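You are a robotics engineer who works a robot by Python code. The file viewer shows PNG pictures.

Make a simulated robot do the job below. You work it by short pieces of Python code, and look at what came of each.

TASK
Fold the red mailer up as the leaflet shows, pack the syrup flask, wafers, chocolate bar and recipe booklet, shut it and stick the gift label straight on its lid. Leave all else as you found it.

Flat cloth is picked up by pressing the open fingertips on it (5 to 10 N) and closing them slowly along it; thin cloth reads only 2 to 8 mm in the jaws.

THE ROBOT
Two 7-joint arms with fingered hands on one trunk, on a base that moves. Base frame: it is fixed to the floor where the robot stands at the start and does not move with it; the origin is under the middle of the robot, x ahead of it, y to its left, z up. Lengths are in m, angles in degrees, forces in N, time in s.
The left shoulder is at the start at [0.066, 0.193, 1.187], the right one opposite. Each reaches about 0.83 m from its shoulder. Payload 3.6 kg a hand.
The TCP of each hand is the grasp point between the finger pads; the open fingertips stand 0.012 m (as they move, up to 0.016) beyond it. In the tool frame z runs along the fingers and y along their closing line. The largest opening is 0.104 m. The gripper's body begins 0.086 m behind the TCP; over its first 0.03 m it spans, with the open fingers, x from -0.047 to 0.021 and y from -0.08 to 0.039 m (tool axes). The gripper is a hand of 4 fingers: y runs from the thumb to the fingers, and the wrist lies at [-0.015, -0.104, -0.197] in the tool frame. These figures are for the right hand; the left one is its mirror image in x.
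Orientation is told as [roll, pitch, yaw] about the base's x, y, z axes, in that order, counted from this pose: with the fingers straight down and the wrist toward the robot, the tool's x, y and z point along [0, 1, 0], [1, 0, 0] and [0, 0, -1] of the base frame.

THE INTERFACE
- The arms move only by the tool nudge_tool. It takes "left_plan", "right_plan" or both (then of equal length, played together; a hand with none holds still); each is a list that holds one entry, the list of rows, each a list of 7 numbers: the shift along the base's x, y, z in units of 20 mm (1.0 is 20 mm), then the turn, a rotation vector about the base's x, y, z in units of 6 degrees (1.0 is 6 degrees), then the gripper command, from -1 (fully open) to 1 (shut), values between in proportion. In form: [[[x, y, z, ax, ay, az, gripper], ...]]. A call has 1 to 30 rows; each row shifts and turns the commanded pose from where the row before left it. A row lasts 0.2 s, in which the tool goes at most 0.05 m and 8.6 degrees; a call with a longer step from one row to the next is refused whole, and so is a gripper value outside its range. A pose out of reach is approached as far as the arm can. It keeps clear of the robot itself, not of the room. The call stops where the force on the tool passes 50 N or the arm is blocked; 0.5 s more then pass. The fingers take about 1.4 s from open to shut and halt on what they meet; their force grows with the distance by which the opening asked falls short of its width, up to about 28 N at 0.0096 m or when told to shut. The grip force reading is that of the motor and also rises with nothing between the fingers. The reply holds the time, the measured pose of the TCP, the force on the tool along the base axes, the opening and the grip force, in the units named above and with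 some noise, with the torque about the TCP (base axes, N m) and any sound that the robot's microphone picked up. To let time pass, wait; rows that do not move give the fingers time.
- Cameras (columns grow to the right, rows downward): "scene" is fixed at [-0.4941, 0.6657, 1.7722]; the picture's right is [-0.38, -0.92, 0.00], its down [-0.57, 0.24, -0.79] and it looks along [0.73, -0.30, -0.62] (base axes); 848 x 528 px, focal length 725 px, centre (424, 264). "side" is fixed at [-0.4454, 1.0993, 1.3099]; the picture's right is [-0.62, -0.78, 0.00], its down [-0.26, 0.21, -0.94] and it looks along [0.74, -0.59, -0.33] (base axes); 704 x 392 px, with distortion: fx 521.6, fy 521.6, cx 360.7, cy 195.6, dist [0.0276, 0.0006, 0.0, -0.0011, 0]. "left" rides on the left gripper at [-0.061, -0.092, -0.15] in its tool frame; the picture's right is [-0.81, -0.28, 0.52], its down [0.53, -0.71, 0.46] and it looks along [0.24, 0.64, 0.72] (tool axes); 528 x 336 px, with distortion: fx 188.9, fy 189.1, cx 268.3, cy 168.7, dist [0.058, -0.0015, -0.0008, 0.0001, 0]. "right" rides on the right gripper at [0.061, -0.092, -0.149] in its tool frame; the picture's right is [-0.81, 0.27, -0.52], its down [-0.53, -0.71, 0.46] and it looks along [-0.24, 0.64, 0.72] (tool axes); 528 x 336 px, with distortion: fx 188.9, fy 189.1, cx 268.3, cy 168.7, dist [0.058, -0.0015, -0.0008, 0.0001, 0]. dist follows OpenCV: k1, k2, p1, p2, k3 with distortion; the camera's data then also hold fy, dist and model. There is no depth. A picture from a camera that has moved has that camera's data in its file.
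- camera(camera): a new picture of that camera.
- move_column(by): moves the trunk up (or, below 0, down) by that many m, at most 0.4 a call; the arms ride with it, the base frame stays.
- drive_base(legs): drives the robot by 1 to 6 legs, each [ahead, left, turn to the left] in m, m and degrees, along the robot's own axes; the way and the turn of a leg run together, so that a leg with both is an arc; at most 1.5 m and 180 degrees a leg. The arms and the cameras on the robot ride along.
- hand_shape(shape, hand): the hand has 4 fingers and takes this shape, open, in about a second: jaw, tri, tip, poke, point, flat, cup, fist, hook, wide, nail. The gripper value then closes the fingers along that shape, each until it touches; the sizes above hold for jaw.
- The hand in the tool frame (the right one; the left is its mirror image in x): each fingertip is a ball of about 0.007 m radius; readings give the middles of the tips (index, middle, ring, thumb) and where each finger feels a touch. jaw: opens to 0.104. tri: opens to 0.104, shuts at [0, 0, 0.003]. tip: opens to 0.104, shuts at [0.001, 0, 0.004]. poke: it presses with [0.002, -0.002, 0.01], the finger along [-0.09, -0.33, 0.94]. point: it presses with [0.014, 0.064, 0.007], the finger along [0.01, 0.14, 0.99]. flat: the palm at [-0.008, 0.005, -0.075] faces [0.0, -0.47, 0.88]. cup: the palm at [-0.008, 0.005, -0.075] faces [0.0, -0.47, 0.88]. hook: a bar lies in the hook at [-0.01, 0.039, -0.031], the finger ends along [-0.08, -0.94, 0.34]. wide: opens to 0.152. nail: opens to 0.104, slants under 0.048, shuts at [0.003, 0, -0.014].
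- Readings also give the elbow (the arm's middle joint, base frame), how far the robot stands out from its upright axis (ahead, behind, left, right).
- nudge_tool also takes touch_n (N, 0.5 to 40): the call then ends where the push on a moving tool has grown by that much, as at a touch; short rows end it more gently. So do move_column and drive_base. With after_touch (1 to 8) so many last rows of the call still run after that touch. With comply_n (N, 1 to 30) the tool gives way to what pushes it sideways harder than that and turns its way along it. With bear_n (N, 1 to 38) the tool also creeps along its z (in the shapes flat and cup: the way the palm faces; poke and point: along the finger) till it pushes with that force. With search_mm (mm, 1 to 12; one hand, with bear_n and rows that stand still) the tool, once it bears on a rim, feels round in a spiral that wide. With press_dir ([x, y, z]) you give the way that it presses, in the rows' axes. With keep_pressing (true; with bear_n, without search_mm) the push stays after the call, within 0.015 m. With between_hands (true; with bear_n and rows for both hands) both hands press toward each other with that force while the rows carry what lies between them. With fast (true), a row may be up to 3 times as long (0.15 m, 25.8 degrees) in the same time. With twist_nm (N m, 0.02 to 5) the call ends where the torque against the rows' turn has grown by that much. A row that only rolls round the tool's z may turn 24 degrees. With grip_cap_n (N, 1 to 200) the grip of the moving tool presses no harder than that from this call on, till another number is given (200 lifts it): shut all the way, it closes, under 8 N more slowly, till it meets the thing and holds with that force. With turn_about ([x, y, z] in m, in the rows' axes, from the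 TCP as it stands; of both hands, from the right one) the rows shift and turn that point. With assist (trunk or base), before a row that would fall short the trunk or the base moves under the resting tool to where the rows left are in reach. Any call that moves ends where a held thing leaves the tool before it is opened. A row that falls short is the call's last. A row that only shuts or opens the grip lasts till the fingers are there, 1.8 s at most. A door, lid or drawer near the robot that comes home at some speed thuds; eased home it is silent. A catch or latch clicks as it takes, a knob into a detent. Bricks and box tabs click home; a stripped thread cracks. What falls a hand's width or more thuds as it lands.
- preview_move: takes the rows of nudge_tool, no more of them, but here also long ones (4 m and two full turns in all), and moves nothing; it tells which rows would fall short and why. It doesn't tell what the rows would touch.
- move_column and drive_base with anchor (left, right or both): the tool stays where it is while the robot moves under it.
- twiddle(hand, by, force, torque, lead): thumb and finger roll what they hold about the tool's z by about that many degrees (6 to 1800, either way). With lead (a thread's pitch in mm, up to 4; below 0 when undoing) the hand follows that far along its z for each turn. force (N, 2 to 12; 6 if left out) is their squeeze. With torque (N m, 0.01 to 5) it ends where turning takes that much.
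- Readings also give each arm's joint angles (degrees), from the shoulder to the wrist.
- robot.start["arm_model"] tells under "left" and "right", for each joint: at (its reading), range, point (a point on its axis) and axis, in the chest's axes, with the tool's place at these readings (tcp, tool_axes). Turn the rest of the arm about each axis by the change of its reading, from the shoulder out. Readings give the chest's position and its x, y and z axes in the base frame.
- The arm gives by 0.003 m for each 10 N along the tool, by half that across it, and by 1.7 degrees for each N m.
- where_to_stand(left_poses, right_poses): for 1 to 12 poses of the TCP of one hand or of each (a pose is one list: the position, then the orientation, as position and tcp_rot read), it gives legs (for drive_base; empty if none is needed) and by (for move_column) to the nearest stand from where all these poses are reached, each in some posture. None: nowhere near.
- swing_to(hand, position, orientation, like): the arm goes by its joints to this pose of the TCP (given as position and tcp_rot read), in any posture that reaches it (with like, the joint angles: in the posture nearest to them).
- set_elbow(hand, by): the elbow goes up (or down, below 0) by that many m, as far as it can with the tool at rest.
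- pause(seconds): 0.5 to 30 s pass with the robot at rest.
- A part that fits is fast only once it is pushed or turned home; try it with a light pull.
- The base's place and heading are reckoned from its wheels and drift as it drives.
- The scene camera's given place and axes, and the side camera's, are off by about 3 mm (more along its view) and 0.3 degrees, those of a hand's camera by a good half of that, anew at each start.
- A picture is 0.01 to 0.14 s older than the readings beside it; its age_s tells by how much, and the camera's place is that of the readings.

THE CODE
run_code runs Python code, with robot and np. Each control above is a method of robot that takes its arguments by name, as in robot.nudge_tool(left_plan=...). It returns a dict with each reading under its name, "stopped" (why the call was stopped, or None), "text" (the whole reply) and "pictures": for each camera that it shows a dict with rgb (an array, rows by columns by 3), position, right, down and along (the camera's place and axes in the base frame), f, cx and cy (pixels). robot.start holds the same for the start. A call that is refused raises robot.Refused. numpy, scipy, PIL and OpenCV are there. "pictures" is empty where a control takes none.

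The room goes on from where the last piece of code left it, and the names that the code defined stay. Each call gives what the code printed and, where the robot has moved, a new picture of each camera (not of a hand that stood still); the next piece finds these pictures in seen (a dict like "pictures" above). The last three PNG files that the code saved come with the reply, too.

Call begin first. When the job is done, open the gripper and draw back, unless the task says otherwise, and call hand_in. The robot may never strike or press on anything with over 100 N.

Request:
begin()

```text
The code runs in /workdir/runs/start0.
time: 0.0
left_position: [0.5574, 0.0032, 1.028]
left_tcp_rot: [0.1, 0.0, -0.1]
left_wrist_force: [-0.8, 0.7, 0.6]
left_torque: [0.02, 0.05, 0.0]
left_grip_width: 0.1037
left_gripper_force: 0.1
left_shape: jaw
left_fingertips: [[-0.006, 0.0577, 0.0038], [0.0109, 0.0588, 0.0036], [0.0288, 0.0606, -0.0006], [0.0002, -0.0588, 0.002]]
left_joint angles: [85.7, 8.1, -43.1, 101.4, 22.2, -111.3, 47.9]
left_elbow: [0.3473, 0.2175, 1.0439]
right_position: [0.3663, -0.3973, 1.0157]
right_tcp_rot: [-0.1, 0.1, 0.0]
right_wrist_force: [0.1, 0.0, 0.5]
right_torque: [-0.01, -0.02, 0.01]
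right_grip_width: 0.1036
right_gripper_force: 0.1
right_shape: jaw
right_fingertips: [[0.0063, 0.0581, 0.0026], [-0.0116, 0.0589, 0.0036], [-0.0285, 0.059, -0.0009], [-0.0002, -0.0588, 0.0015]]
right_joint angles: [29.9, 144.7, -41.1, 132.5, 20.6, 0.3, 107.4]
right_elbow: [0.0737, -0.3851, 1.4321]
trunk travel left (down, up): [-0.419, 0.117]
robot x, y, heading: [0.0017, 0.0015, 0.1]
stands out: [0.633, 0.26, 0.281, 0.486]
chest position: [0.0501, 0.0003, 1.1949]
chest axes: [[0.8944, 0.0, -0.4473], [0.0, 1.0, 0.0], [0.4473, 0.0, 0.8944]]
at 0 s; pictures: scene, right, left, side
```

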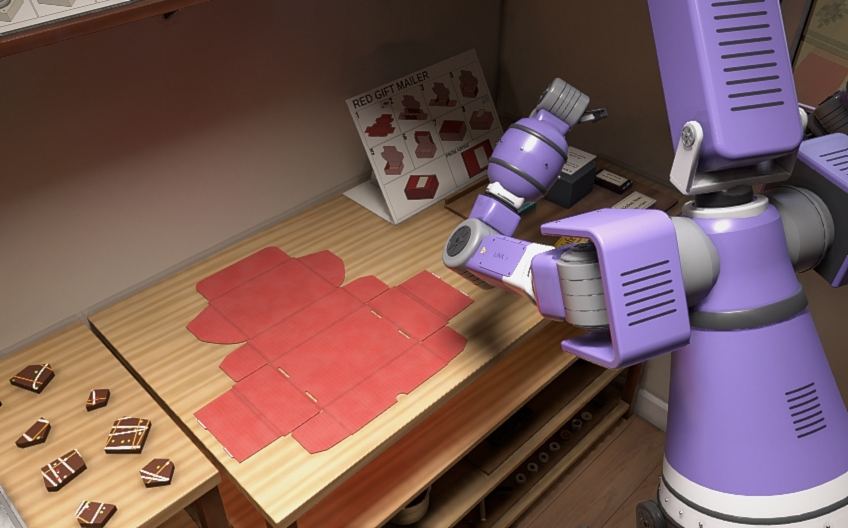

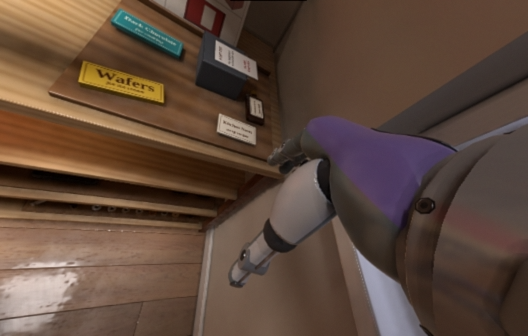

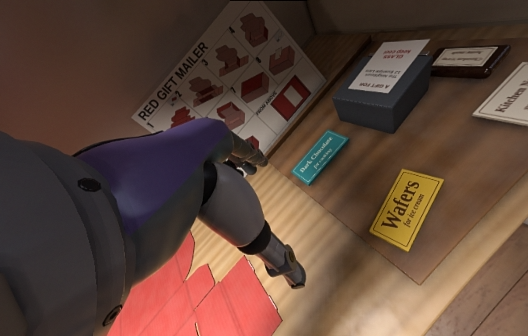

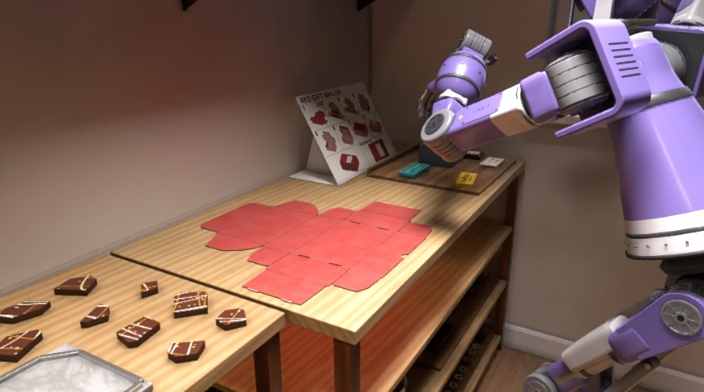

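```python
from PIL import Image
import cv2, json
print(robot.start.keys())
for k,v in robot.start['pictures'].items():
    print(k,{a:(b if a!='rgb' else b.shape) for a,b in v.items()})
print(robot.start['arm_model'])
def crop(im,box,s,name):
    I=Image.fromarray(im).crop(box); I=I.resize((int(I.width*s),int(I.height*s)),Image.BICUBIC); I.save(name)
P=robot.start['pictures']
crop(P['scene']['rgb'],(335,40,515,230),6,'a.png')
crop(P['scene']['rgb'],(170,230,490,480),4,'b.png')
print([m for m in dir(robot) if not m.startswith('_')])
```

```text
dict_keys(['stopped', 'text', 'time', 'left_position', 'left_tcp_rot', 'left_wrist_force', 'left_torque', 'left_grip_width', 'left_gripper_force', 'left_shape', 'left_fingertips', 'left_joint angles', 'left_elbow', 'right_position', 'right_tcp_rot', 'right_wrist_force', 'right_torque', 'right_grip_width', 'right_gripper_force', 'right_shape', 'right_fingertips', 'right_joint angles', 'right_elbow', 'trunk travel left (down, up)', 'robot x, y, heading', 'stands out', 'chest position', 'chest axes', 'pictures', 'arm_model'])
scene {'position': array([-0.4941,  0.6657,  1.7722]), 'right': array([-0.3832, -0.9237,  0.    ]), 'down': array([-0.5704,  0.2366, -0.7865]), 'along': array([ 0.7265, -0.3014, -0.6176]), 'f': 725.3, 'cx': 424.0, 'cy': 264.0, 'age_s': 0.122, 'rgb': (528, 848, 3)}
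right {'position': array([ 0.2746, -0.3362,  1.164 ]), 'right': array([ 0.274 , -0.8101,  0.5183]), 'down': array([-0.7137, -0.5325, -0.4551]), 'along': array([ 0.6447, -0.2452, -0.7241]), 'f': 188.9, 'cx': 268.3, 'cy': 168.7, 'fy': 189.1, 'dist': array([ 0.058 , -0.0015, -0.0008,  0.0001,  0.    ]), 'model': 'radial', 'age_s': 0.034, 'rgb': (336, 528, 3)}
left {'position': array([ 0.465 , -0.0601,  1.1783]), 'right': array([-0.2757, -0.8102, -0.5172]), 'down': array([-0.7137,  0.533 , -0.4546]), 'along': array([ 0.644 ,  0.2439, -0.7251]), 'f': 188.9, 'cx': 268.3, 'cy': 168.7, 'fy': 189.1, 'dist': array([ 0.058 , -0.0015, -0.0008,  0.0001,  0.    ]), 'model': 'radial', 'age_s': 0.045, 'rgb': (336, 528, 3)}
side {'position': array([-0.4454,  1.0993,  1.3099]), 'right': array([-0.6224, -0.7827,  0.    ]), 'down': array([-0.261 ,  0.2076, -0.9428]), 'along': array([ 0.7379, -0.5868, -0.3335]), 'f': 521.6, 'cx': 360.7, 'cy': 195.6, 'fy': 521.6, 'dist': array([ 0.0276,  0.0006,  0.    , -0.0011,  0.    ]), 'model': 'radial', 'age_s': 0.084, 'rgb': (392, 704, 3)}
{'left': {'at': [85.7, 8.09, -43.12, 101.39, 22.25, -111.31, 47.9], 'range': [[-66.0, 170.0], [-23.0, 147.0], [-147.0, 147.0], [2.0, 144.0], [-164.0, 164.0], [-115.0, 115.0], [-172.0, 172.0]], 'point': [[0.02, 0.1246, 0.0], [0.02, 0.1926, 0.0], [0.1124, 0.2058, -0.0069], [0.3324, 0.2168, -0.0021], [0.3571, 0.1532, 0.0664], [0.3479, 0.0178, 0.2076], [0.3971, 0.0178, 0.1831]], 'axis': [[0.0, -1.0, 0.0], [0.0749, 0.0, 0.9972], [-0.9873, -0.1407, 0.0742], [0.0512, -0.7227, -0.6893], [0.0473, 0.6912, -0.7211], [-0.3303, -0.6705, -0.6643], [-0.8954, 0.0, 0.4452]], 'slides': [False, False, False, False, False, False, False], 'tcp': [0.5295, 0.0028, 0.0779], 'tool_axes': [[-0.0001, 1.0, -0.0001], [0.8944, 0.0001, 0.4472], [0.4472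, 0.0, -0.8944]]}, 'right': {'at': [29.94, 144.72, -41.11, 132.52, 20.62, 0.3, 107.35], 'range': [[-66.0, 170.0], [-23.0, 147.0], [-147.0, 147.0], [2.0, 144.0], [-164.0, 164.0], [-115.0, 115.0], [-172.0, 172.0]], 'point': [[0.02, -0.1246, 0.0], [0.02, -0.1926, 0.0], [-0.0181, -0.2467, 0.0662], [-0.0825, -0.3885, 0.2221], [0.0079, -0.412, 0.1973], [0.1834, -0.413, 0.1105], [0.2327, -0.413, 0.086]], 'axis': [[0.0, -1.0, 0.0], [-0.8666, 0.0, -0.499], [-0.4074, -0.5776, 0.7074], [0.3526, 0.615, 0.7053], [0.8963, -0.0053, -0.4435], [0.4248, 0.2979, 0.8549], [0.8956, -0.0002, -0.4449]], 'slides': [False, False, False, False, False, False, False], 'tcp': [0.3651, -0.398, -0.0192], 'tool_axes': [[0.0003, 1.0, 0.0002], [0.8943, -0.0004, 0.4475], [0.4475, 0.0, -0.8943]]}}
['Refused', 'start']
at 0 s; pictures: a.png, b.png
```

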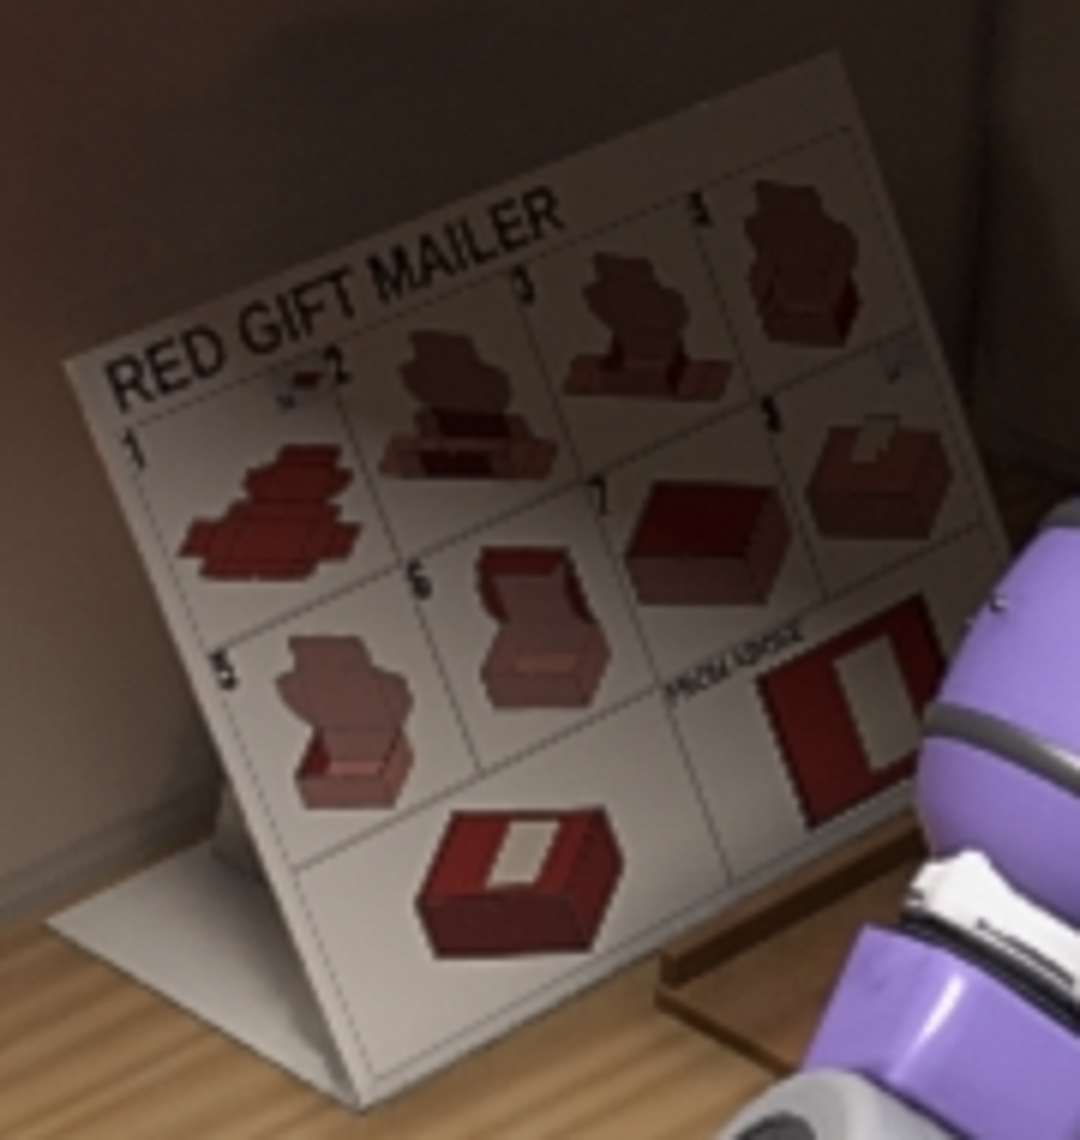

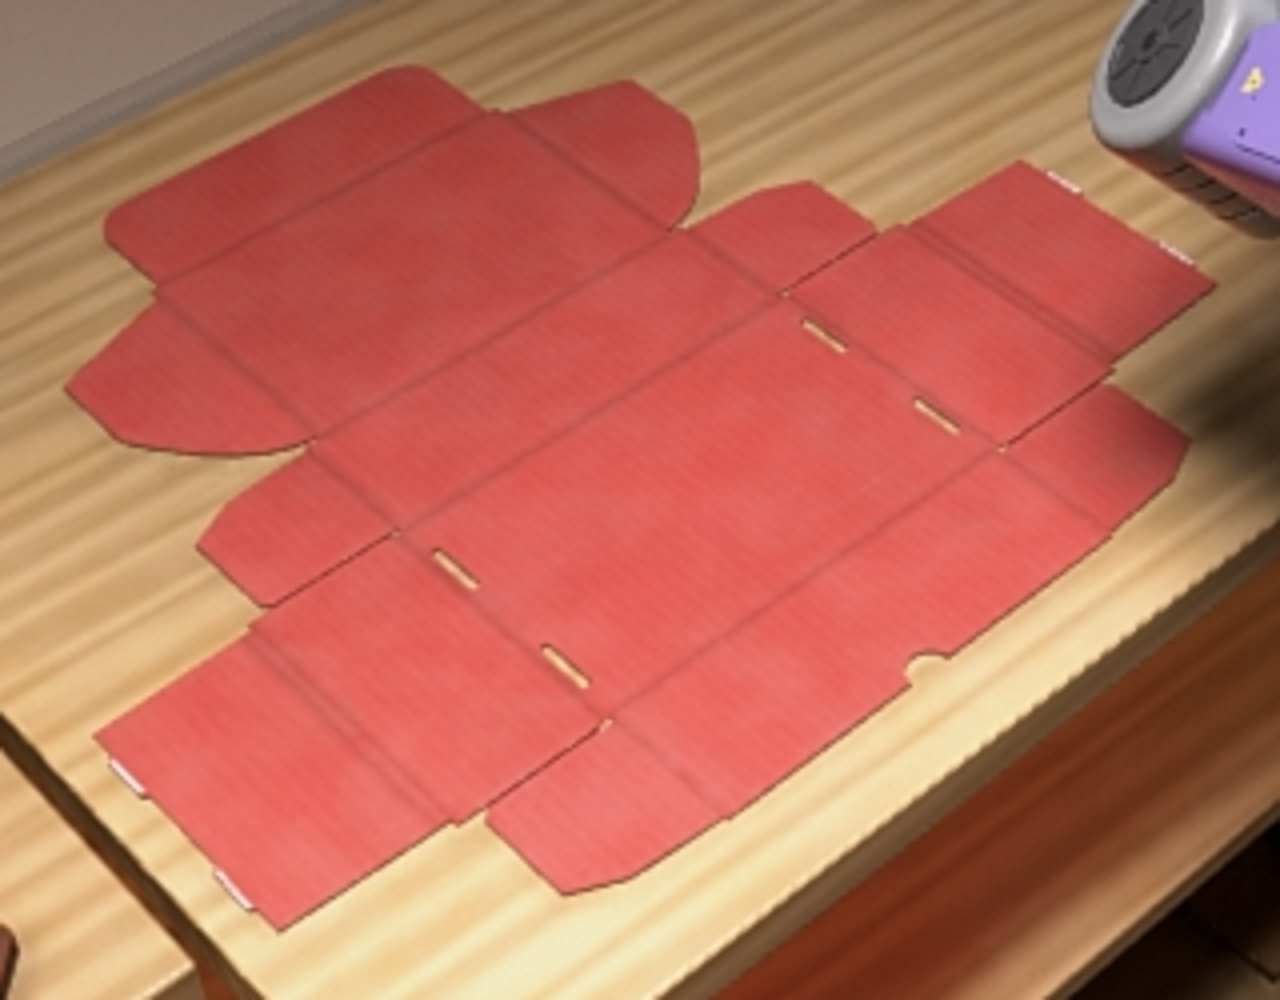

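```python
from scipy.spatial.transform import Rotation as Rot
from PIL import ImageDraw
np.set_printoptions(precision=4,suppress=True,linewidth=160)
def camK(c):
    K=np.array([[c['f'],0,c['cx']],[0,c.get('fy',c['f']),c['cy']],[0,0,1.]]); d=np.array(c.get('dist',np.zeros(5)),float)
    R=np.array([c['right'],c['down'],c['along']],float)
    U,_,V=np.linalg.svd(R); R=U@V
    return K,d,R,np.array(c['position'],float)
def proj(c,X):
    K,d,R,p=camK(c); X=np.atleast_2d(np.array(X,float)); Y=(X-p)@R.T
    x=Y[:,0]/Y[:,2]; y=Y[:,1]/Y[:,2]; r2=x*x+y*y
    f=1+d[0]*r2+d[1]*r2*r2+d[4]*r2**3
    xd=x*f+2*d[2]*x*y+d[3]*(r2+2*x*x); yd=y*f+d[2]*(r2+2*y*y)+2*d[3]*x*y
    o=np.stack([K[0,0]*xd+K[0,2],K[1,1]*yd+K[1,2]],1); o[Y[:,2]<0.005]=np.nan
    return o
def ray(c,uv):
    K,d,R,p=camK(c)
    n=cv2.undistortPointsIter(np.array(uv,float).reshape(1,1,2),K,d,None,None,(cv2.TERM_CRITERIA_COUNT|cv2.TERM_CRITERIA_EPS,100,1e-9))[0,0]
    v=R.T@np.array([n[0],n[1],1]); return p,v/np.linalg.norm(v)
def onz(c,uv,z):
    p,v=ray(c,uv); return p+v*(z-p[2])/v[2]
def onplane(c,uv,p0,n):
    p,v=ray(c,uv); n=np.array(n,float); return p+v*((np.array(p0)-p)@n)/(v@n)
def tri(*obs):
    A=np.zeros((3,3));b=np.zeros(3);rs=[]
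    for c,uv in obs:
        p,v=ray(c,uv);M=np.eye(3)-np.outer(v,v);A+=M;b+=M@p;rs.append((p,M))
    X=np.linalg.solve(A,b); return X,[round(float(np.linalg.norm(M@(X-p))),4) for p,M in rs]
def zoom(c,box,s,name,gain=1.0,step=20,pts=None,gamma=1.0):
    im=c['rgb'] if isinstance(c,dict) else c
    im=np.clip(255*(im/255.)**gamma*gain,0,255).astype(np.uint8)
    I=Image.fromarray(im).crop(box); I=I.resize((int(I.width*s),int(I.height*s)),Image.BICUBIC); D=ImageDraw.Draw(I)
    if step:
        for u in range((box[0]//step+1)*step,box[2],step):
            x=(u+.5-box[0])*s; D.line([x,0,x,8],fill=(0,255,0)); D.text((x+2,8),str(u),fill=(0,255,0))
        for v in range((box[1]//step+1)*step,box[3],step):
            y=(v+.5-box[1])*s; D.line([0,y,8,y],fill=(0,255,0)); D.text((10,y-4),str(v),fill=(0,255,0))
    if pts is not None:
        for q in proj(c,pts):
            if np.isnan(q[0]): continue
            x,y=(q[0]+.5-box[0])*s,(q[1]+.5-box[1])*s; D.ellipse([x-3,y-3,x+3,y+3],outline=(0,255,255))
    I.save(name)
zoom(P['side'],(190,185,450,315),5,'a.png')
zoom(P['left'],(264,0,528,290),4,'b.png',gamma=.7)
zoom(P['right'],(40,0,300,170),5,'c.png',gamma=.7)
```

```text
at 0 s; pictures: a.png, b.png, c.png
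```

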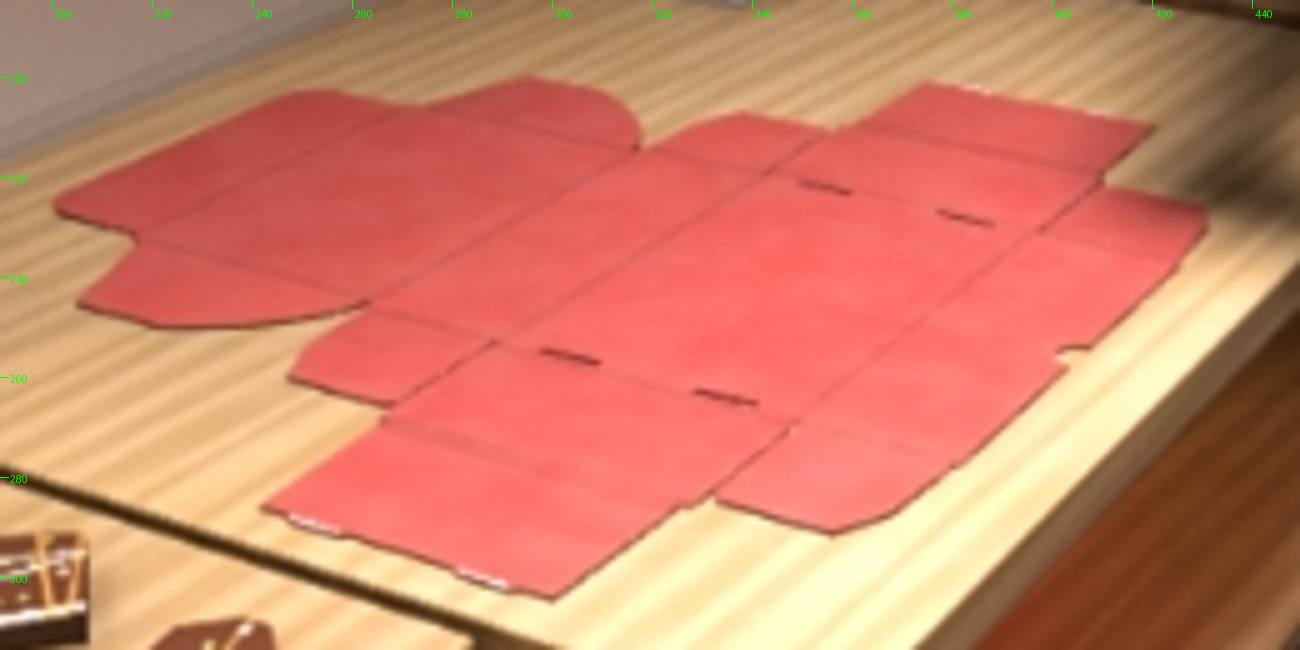

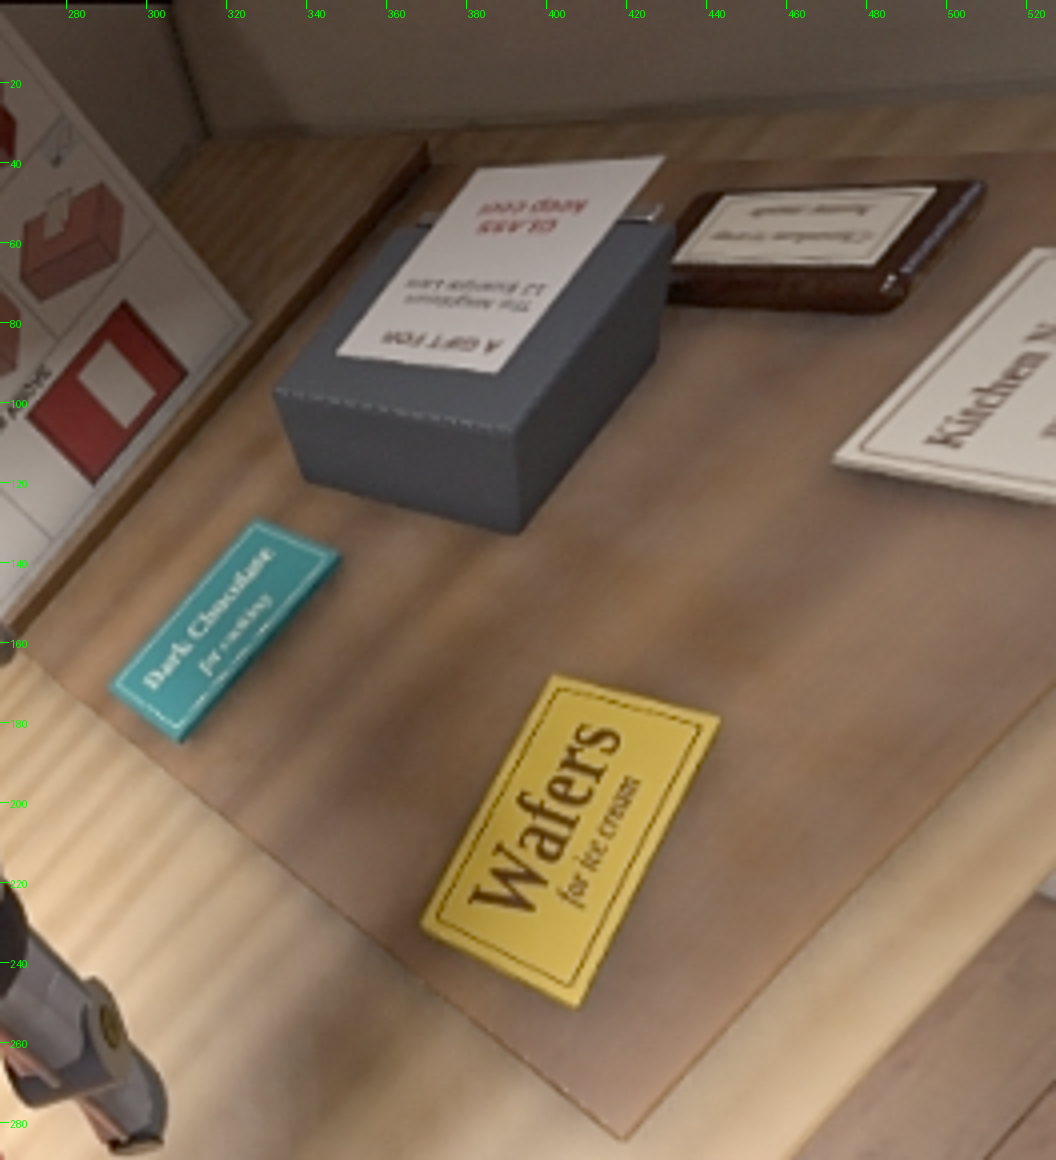

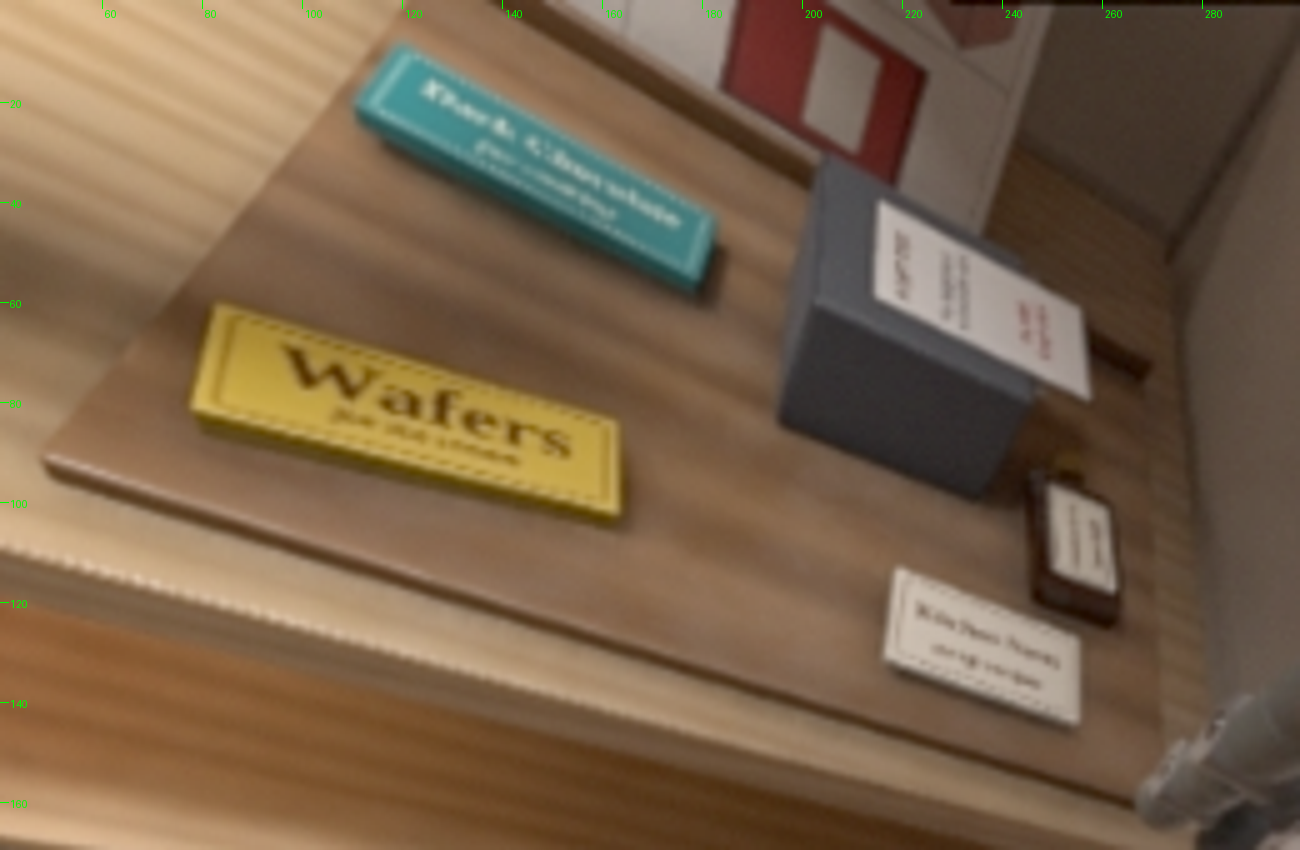

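```python
S=P['scene'];D=P['side']
def sb(x,y): return (170+x/4-.5,230+y/4-.5)
def sd(x,y): return (190+x/5-.5,185+y/5-.5)
pairs={'Lflap_back':((94,737),(261,508)),'Lflap_front':((279,931),(553,601)),'Rflap_back':((1022,159),(926,81)),'Rflap_front':((1217,286),(1157,125)),
'base_LB':((397,533),(495,343)),'base_LF':((607,722),(792,426)),'base_RB':((785,294),(768,174)),'base_RF':((1002,449),(1040,231)),
'lid_L':((312,442),(368,301)),'lid_R':((683,230),(642,149)),'dustL':((64,388),(77,303)),'earLF':((565,894),(832,534))}
for k,(a,b) in pairs.items(): print(k,*tri((S,sb(*a)),(D,sd(*b))))
Lc=P['left'];Rc=P['right']
def lb(x,y): return (264+x/4-.5,y/4-.5)
def rb(x,y): return (40+x/5-.5,y/5-.5)
pairs={'waf1':((421,923),(215,303)),'waf2':((553,674),(620,420)),'waf3':((721,717),(621,517)),'waf4':((579,1008),(191,409)),
'ch1':((108,688),(400,44)),'ch2':((257,518),(718,216)),'ch3':((342,555),(697,279)),'ch4':((180,741),(356,101)),
'lab1':((336,354),(880,200)),'lab2':((497,372),(874,297)),'lab3':((666,156),(1091,401)),'lab4':((477,169),(1086,310)),'tray':((623,1140),(43,458)),'book':((833,458),(897,566))}
for k,(a,b) in pairs.items(): print(k,*tri((Lc,lb(*a)),(Rc,rb(*b))))
for k,(a,b) in {'lfTL':((346,99.5),(295,97)),'lfTR':((474,49),(362,83)),'lfBL':((395,224),(338,185))}.items(): print(k,*tri((S,a),(D,b)))
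print('table corner',*tri((S,(274,522)),(D,(356,330))),*tri((S,(89,317)),(D,(111,252))))
```

```text
Lflap_back [0.4148 0.7165 0.7997] [0.002, 0.002]
Lflap_front [0.2851 0.6632 0.799 ] [0.0017, 0.0017]
Rflap_back [0.63   0.1953 0.7991] [0.0023, 0.0023]
Rflap_front [0.4945 0.1443 0.8005] [0.0023, 0.0023]
base_LB [0.4829 0.569  0.8012] [0.0019, 0.0019]
base_LF [0.3394 0.511  0.7992] [0.0014, 0.0014]
base_RB [0.5764 0.348  0.7972] [0.0024, 0.0024]
base_RF [0.4295 0.2893 0.7984] [0.002, 0.002]
lid_L [0.5563 0.5928 0.8022] [0.0022, 0.0022]
lid_R [0.6442 0.3812 0.7983] [0.002, 0.002]
dustL [0.6423 0.6965 0.8002] [0.0023, 0.0023]
earLF [0.2593 0.5521 0.7985] [0.0013, 0.0013]
waf1 [ 0.5468 -0.0616  0.8301] [0.0018, 0.0018]
waf2 [ 0.6108 -0.1607  0.8312] [0.0012, 0.0012]
waf3 [ 0.5685 -0.189   0.828 ] [0.0017, 0.0017]
waf4 [ 0.5035 -0.0889  0.8299] [0.0013, 0.0013]
ch1 [0.7257 0.0089 0.8323] [0.0016, 0.0016]
ch2 [ 0.769  -0.1112  0.8354] [0.0015, 0.0015]
ch3 [ 0.7158 -0.1313  0.8356] [0.0012, 0.0012]
ch4 [ 0.6697 -0.0141  0.8369] [0.0006, 0.0006]
lab1 [ 0.78   -0.1783  0.8926] [0.0013, 0.0013]
lab2 [ 0.7112 -0.2106  0.8924] [0.0024, 0.0024]
lab3 [ 0.7613 -0.3132  0.8918] [0.0019, 0.0019]
lab4 [ 0.833  -0.2821  0.8912] [0.0007, 0.0007]
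tray [ 0.4689 -0.0755  0.8164] [0.0011, 0.0011]
book [ 0.6356 -0.2812  0.8315] [0.0014, 0.0014]
lfTL [0.9514 0.251  1.0614] [0.0036, 0.0036]
lfTR [ 1.1157 -0.1441  1.0565] [0.0044, 0.0044]
lfBL [0.8095 0.1953 0.8006] [0.0034, 0.0034]
table corner [0.1535 0.6362 0.8033] [0.003, 0.003] [0.753  0.8708 0.7934] [0.0019, 0.0019]
at 0 s; pictures: none, as the robot has not moved
```

```python
TH=np.radians(22.0); O=np.array([0.457,0.429,0.0])
def setframe(th,o):
    global TH,O,RT
    TH=th;O=np.array([o[0],o[1],0.]);RT=Rot.from_euler('z',TH).as_matrix()
setframe(TH,O)
def W(p): return np.array(p,float)@RT.T+O      # table frame -> base
def T(p): return (np.array(p,float)-O)@RT
def rect(c,z,ur,vr,name,res=0.0006,grid=0.05,gamma=1.0,gain=1.0,pts=None):
    us=np.arange(ur[1],ur[0],-res); vs=np.arange(vr[1],vr[0],-res)
    U,V=np.meshgrid(us,vs,indexing='ij'); X=W(np.stack([U.ravel(),V.ravel(),np.full(U.size,z)],1))
    q=np.nan_to_num(proj(c,X),nan=-10).astype(np.float32).reshape(U.shape+(2,))
    im=cv2.remap(c['rgb'],q[...,0],q[...,1],cv2.INTER_CUBIC)
    im=np.clip(255*(im/255.)**gamma*gain,0,255).astype(np.uint8)
    I=Image.fromarray(im); Dr=ImageDraw.Draw(I)
    if grid:
        for u in np.arange(np.ceil(ur[0]/grid)*grid,ur[1],grid):
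            y=(ur[1]-u)/res; Dr.text((2,y-5),'%.3f'%u,fill=(0,255,0))
            for v in np.arange(np.ceil(vr[0]/grid)*grid,vr[1],grid):
                x=(vr[1]-v)/res; Dr.line([x-3,y,x+3,y],fill=(0,255,0)); Dr.line([x,y-3,x,y+3],fill=(0,255,0))
        for v in np.arange(np.ceil(vr[0]/grid)*grid,vr[1],grid):
            Dr.text(((vr[1]-v)/res-12,2),'%.3f'%v,fill=(0,255,0))
    if pts is not None:
        for p in pts:
            x=(vr[1]-p[1])/res;y=(ur[1]-p[0])/res;Dr.ellipse([x-3,y-3,x+3,y+3],outline=(0,255,255))
    if name: I.save(name)
    return I
rect(S,0.80,(-0.25,0.45),(-0.40,0.40),'a.png')
rect(S,0.80,(-0.35,0.6),(-1.0,0.7),'b.png',res=0.0012,grid=0.1)
```

```text
at 0 s; pictures: a.png, b.png
```

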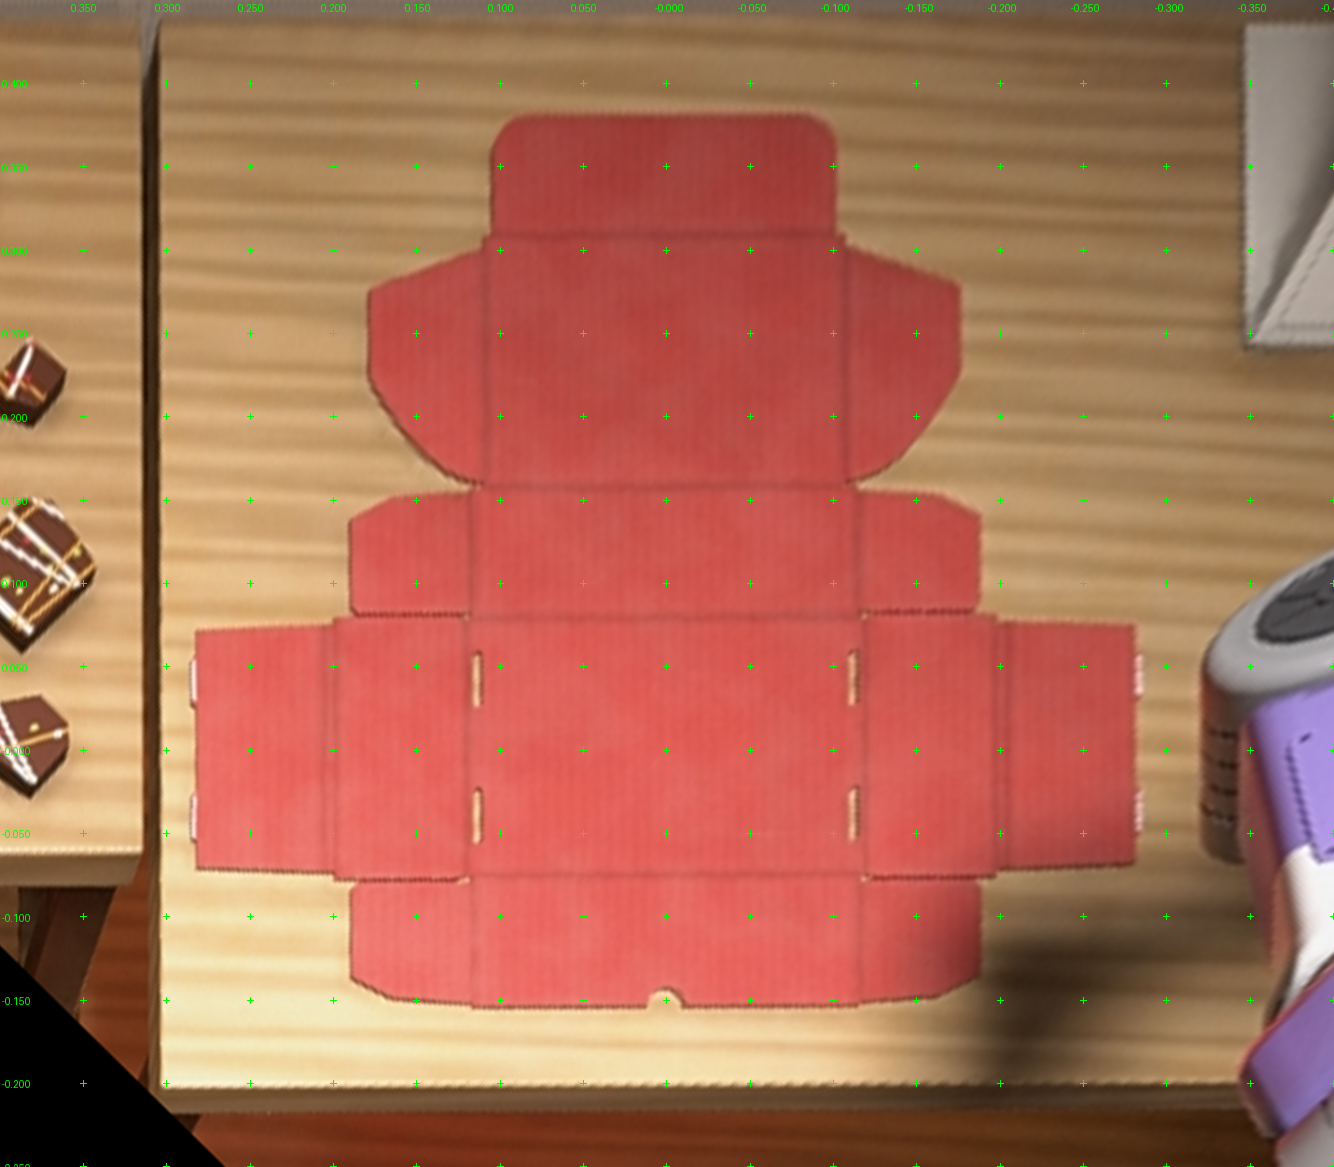

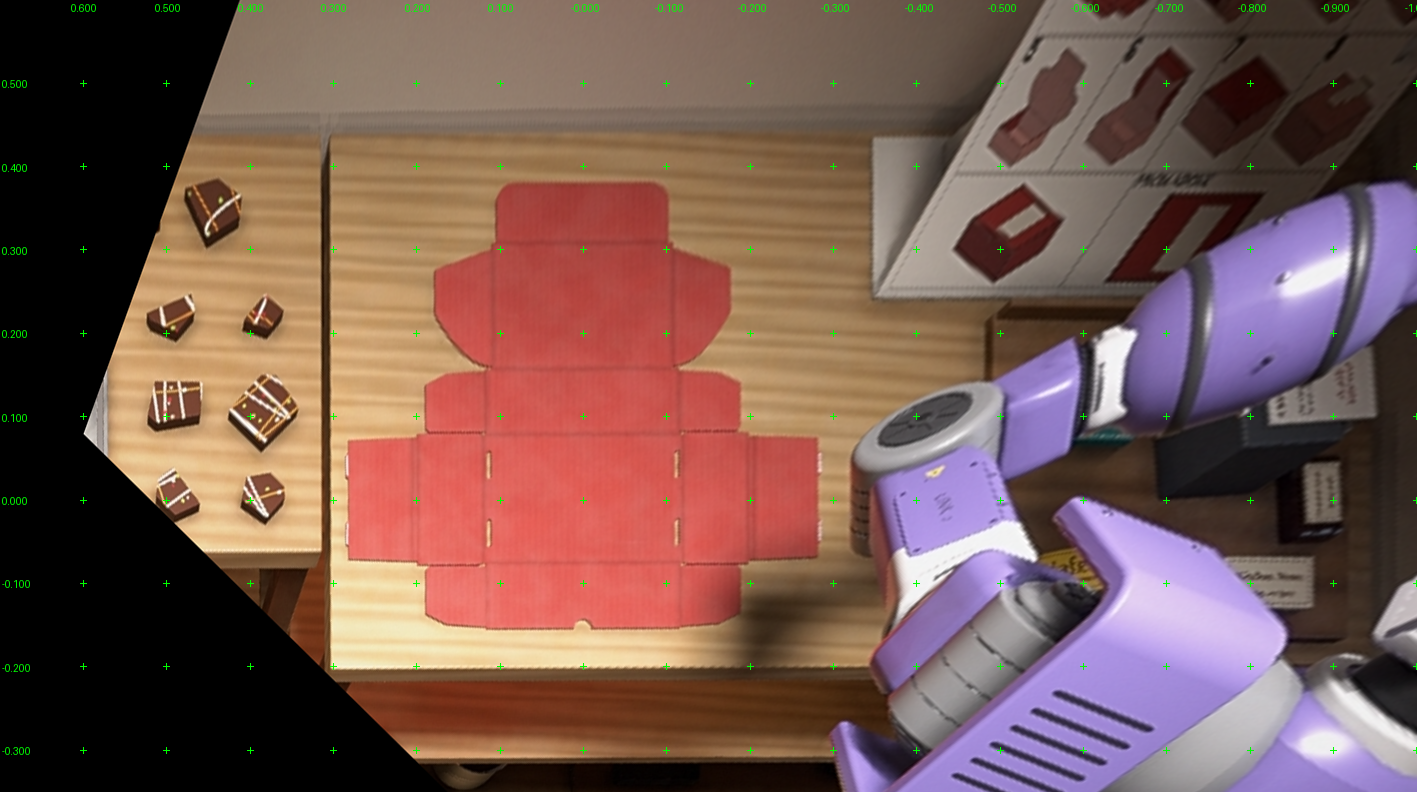

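```python
R0=np.array([[0,1,0],[1,0,0],[0,0,-1.]])
def rpy2R(r): return Rot.from_euler('xyz',r,degrees=True).as_matrix()@R0
def R2rpy(R): return Rot.from_matrix(R@R0.T).as_euler('xyz',degrees=True)
def Rx(a): return Rot.from_euler('x',a,degrees=True).as_matrix()
def Ry(a): return Rot.from_euler('y',a,degrees=True).as_matrix()
def Rz(a): return Rot.from_euler('z',a,degrees=True).as_matrix()
last=dict(robot.start); G={'left':-1.,'right':-1.}
def upd(r):
    for k,v in r.items():
        if k!='pictures': last[k]=v
    return r
def pose(h):   # in table frame
    return T(last[h+'_position']), RT.T@rpy2R(last[h+'_tcp_rot'])
def tips(h):
    p,R=pose(h); return p+np.array(last[h+'_fingertips'])@R.T
def st(h):
    p,R=pose(h)
    print(h,'p',p,'rpy',R2rpy(R).round(1),'F',(np.array(last[h+'_wrist_force'])@RT).round(1),'w',last[h+'_grip_width'],'gf',last[h+'_gripper_force'],'j',last[h+'_joint angles'],'elb',T(last[h+'_elbow']).round(2))
def extra(r):
    for l in r['text'].split('\n'):
        k=l.split(':')[0]
        if k in ('time','trunk travel left (down, up)','robot x, y, heading','stands out','chest position','chest axes'): continue
        if any(k==h+'_'+s for h in('left','right') for s in('position','tcp_rot','wrist_force','torque','grip_width','gripper_force','shape','fingertips','joint angles','elbow')): continue
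        if l.strip(): print('  >>',l)
def rows_to(p0,R0_,p1,R1,g0,g1,n):
    dp=RT@(np.array(p1)-p0)/n/0.02; dr=RT@Rot.from_matrix(R1@R0_.T).as_rotvec(degrees=True)/n/6
    return [[*map(float,dp),*map(float,dr),float(g0+(g1-g0)*(i+1)/n)] for i in range(n)]
def nsteps(p0,Ra,p1,Rb,v,w):
    return max(1,int(np.ceil(np.linalg.norm(np.array(p1)-p0)/v-1e-6)),int(np.ceil(np.degrees(Rot.from_matrix(Rb@Ra.T).magnitude())/w-1e-6)))
def plan(h,wps,v=0.03,w=7):
    p,R=pose(h); g=G[h]; rows=[]
    for wp in wps:
        p1=p if wp[0] is None else np.array(wp[0],float); R1=R if len(wp)<2 or wp[1] is None else wp[1]; g1=g if len(wp)<3 or wp[2] is None else wp[2]
        rows+=rows_to(p,R,p1,R1,g,g1,nsteps(p,R,p1,R1,v,w)); p,R,g=p1,R1,g1
    return rows
def run(h,rows,quiet=False,**kw):
    for i in range(0,len(rows),30):
        r=upd(robot.nudge_tool(**{h+'_plan':[rows[i:i+30]]},**kw)); G[h]=rows[i:i+30][-1][6]; extra(r)
        if r['stopped']: break
    if not quiet: st(h)
    return r
def path(h,wps,v=0.03,w=7,**kw): return run(h,plan(h,wps,v,w),**kw)
def go(h,p=None,R=None,g=None,v=0.03,w=7,**kw): return path(h,[(p,R,g)],v,w,**kw)
def rel(h,d,g=None,v=0.02,**kw): return go(h,pose(h)[0]+np.array(d),None,g,v,**kw)
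def prev(h,wps):
    p,R=pose(h); rows=[]
    for wp in wps:
        rows+=rows_to(p,R,wp[0],wp[1],G[h],G[h],1); p,R=np.array(wp[0]),wp[1]
    r=robot.preview_move(**{h+'_plan':[rows]}); print(r['text']); return r
def P6(p,R): return [*map(float,W(p)),*map(float,R2rpy(RT@R))]
def swing(h,p,R,like=None):
    q=P6(p,R); kw={} if like is None else {'like':list(map(float,like))}
    r=upd(robot.swing_to(hand=h,position=q[:3],orientation=q[3:],**kw)); extra(r); st(h); return r
def cam(n):
    r=robot.camera(camera=n); return r['pictures'][n]
def base():
    x,y,a=last['robot x, y, heading']; return T([x,y,0])[:2],a-np.degrees(TH)
def drive_to(u,v,a=0,**kw):
    b,h=base(); d=Rz(-h)@np.array([u-b[0],v-b[1],0]); legs=[]
    legs.append([float(d[0]),float(d[1]),0.])
    if abs(a-h)>0.5: legs.append([0.,0.,float(a-h)])
    r=upd(robot.drive_base(legs=legs,**kw)); extra(r); print(base()); return r
CAMP={'left':np.array([-0.061,-0.092,-0.15]),'right':np.array([0.061,-0.092,-0.149])}
CAMR={}
for h in('left','right'):
    CAMR[h]=rpy2R(robot.start[h+'_tcp_rot']).T@camK(P[h])[2].T   # columns: right, down, along in the tool frame
st('left');st('right');print(base())
print(P['left'].keys())
# shelf above the table
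print('shelf',[ (T(tri((S,a),(D,b))[0]),tri((S,a),(D,b))[1]) for a,b in [((168,17),(185,9))]])
zoom(S,(0,0,300,100),4,'a.png',gamma=.6)
```

```text
left p [-0.0664 -0.4324  1.028 ] rpy [  0.1   0.  -22.1] F [-0.5  0.9  0.6] w 0.1037 gf 0.1 j [85.7, 8.1, -43.1, 101.4, 22.2, -111.3, 47.9] elb [-0.18 -0.16  1.04]
right p [-0.3936 -0.7322  1.0157] rpy [ -0.1   0.1 -22. ] F [ 0.1 -0.   0.5] w 0.1036 gf 0.1 j [29.9, 144.7, -41.1, 132.5, 20.6, 0.3, 107.4] elb [-0.66 -0.61  1.43]
(array([-0.5823, -0.2258]), np.float64(-21.9))
dict_keys(['position', 'right', 'down', 'along', 'f', 'cx', 'cy', 'fy', 'dist', 'model', 'age_s', 'rgb'])
shelf [(array([ 0.4568, -0.0102,  1.3135]), [0.0028, 0.0028])]
at 0 s; pictures: a.png
```

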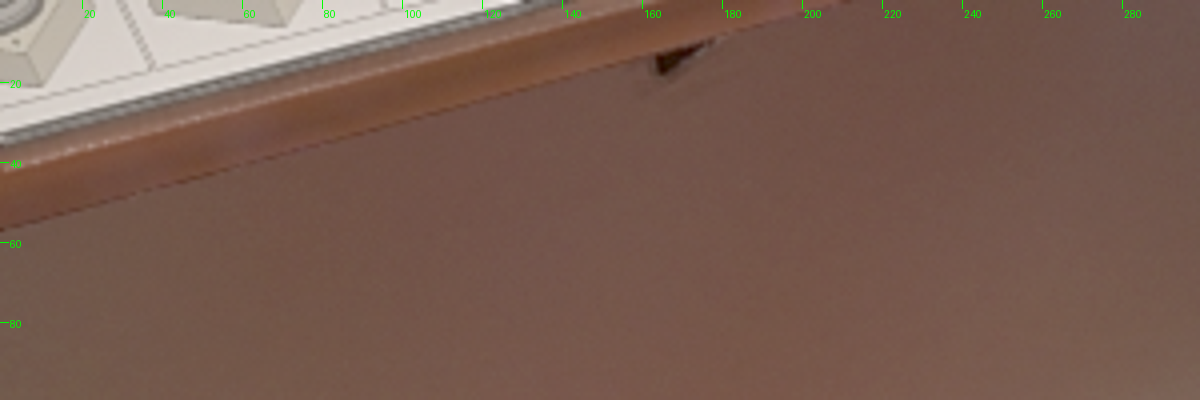

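```python
def RR(roll=0,pitch=0,yaw=0): return rpy2R([roll,pitch,yaw])
Rl=RR(0,-15,-10)
c=np.array([0.07,-0.52,1.06]); p=c-Rl@CAMP['left']; print(p)
prev('left',[(p,Rl)])
```

```text
[ 0.2063 -0.4821  0.9389]
left hand would fall short: row 1 (row 1: the arm is stretched; short by 0.04 m and 3.0 degrees; the last pose is in reach with the trunk moved by -0.2 m; with assist the robot looks for a place from which the rows are in reach)
left fingertips at the last pose, as now bent (base frame): [[0.885, 0.065, 0.952], [0.883, 0.082, 0.951], [0.879, 0.098, 0.955], [0.773, 0.047, 0.922]]
at 0 s; pictures: scene, side
```

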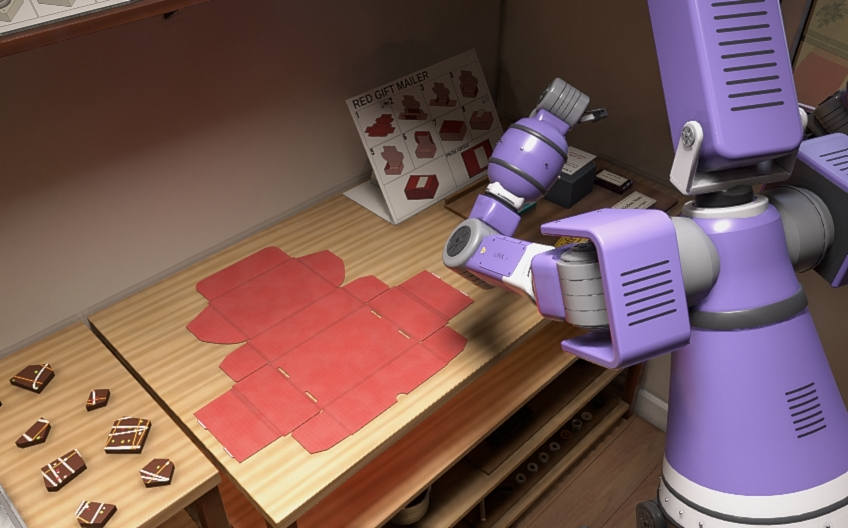

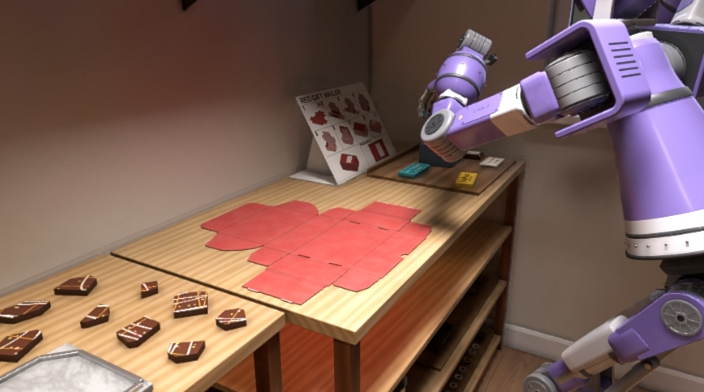

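```python
Rl=RR(0,-10,-15)
go('left',[0.15,-0.46,0.99],Rl,0.8)
c=cam('left'); zoom(c,(200,0,528,220),4,'a.png',gamma=.7)
```

```text
>> left joints allow a turn about the tool's z of: [40.0, -20.0]
left p [ 0.1499 -0.4593  0.9901] rpy [  0.1  -9.8 -14.8] F [0.2 0.  0.2] w 0.0165 gf 2.9 j [101.5, 2.2, -51.1, 42.3, 21.4, -65.2, 41.1] elb [-0.17 -0.2   1.12]
at 2 s; pictures: scene, left, side, a.png
```

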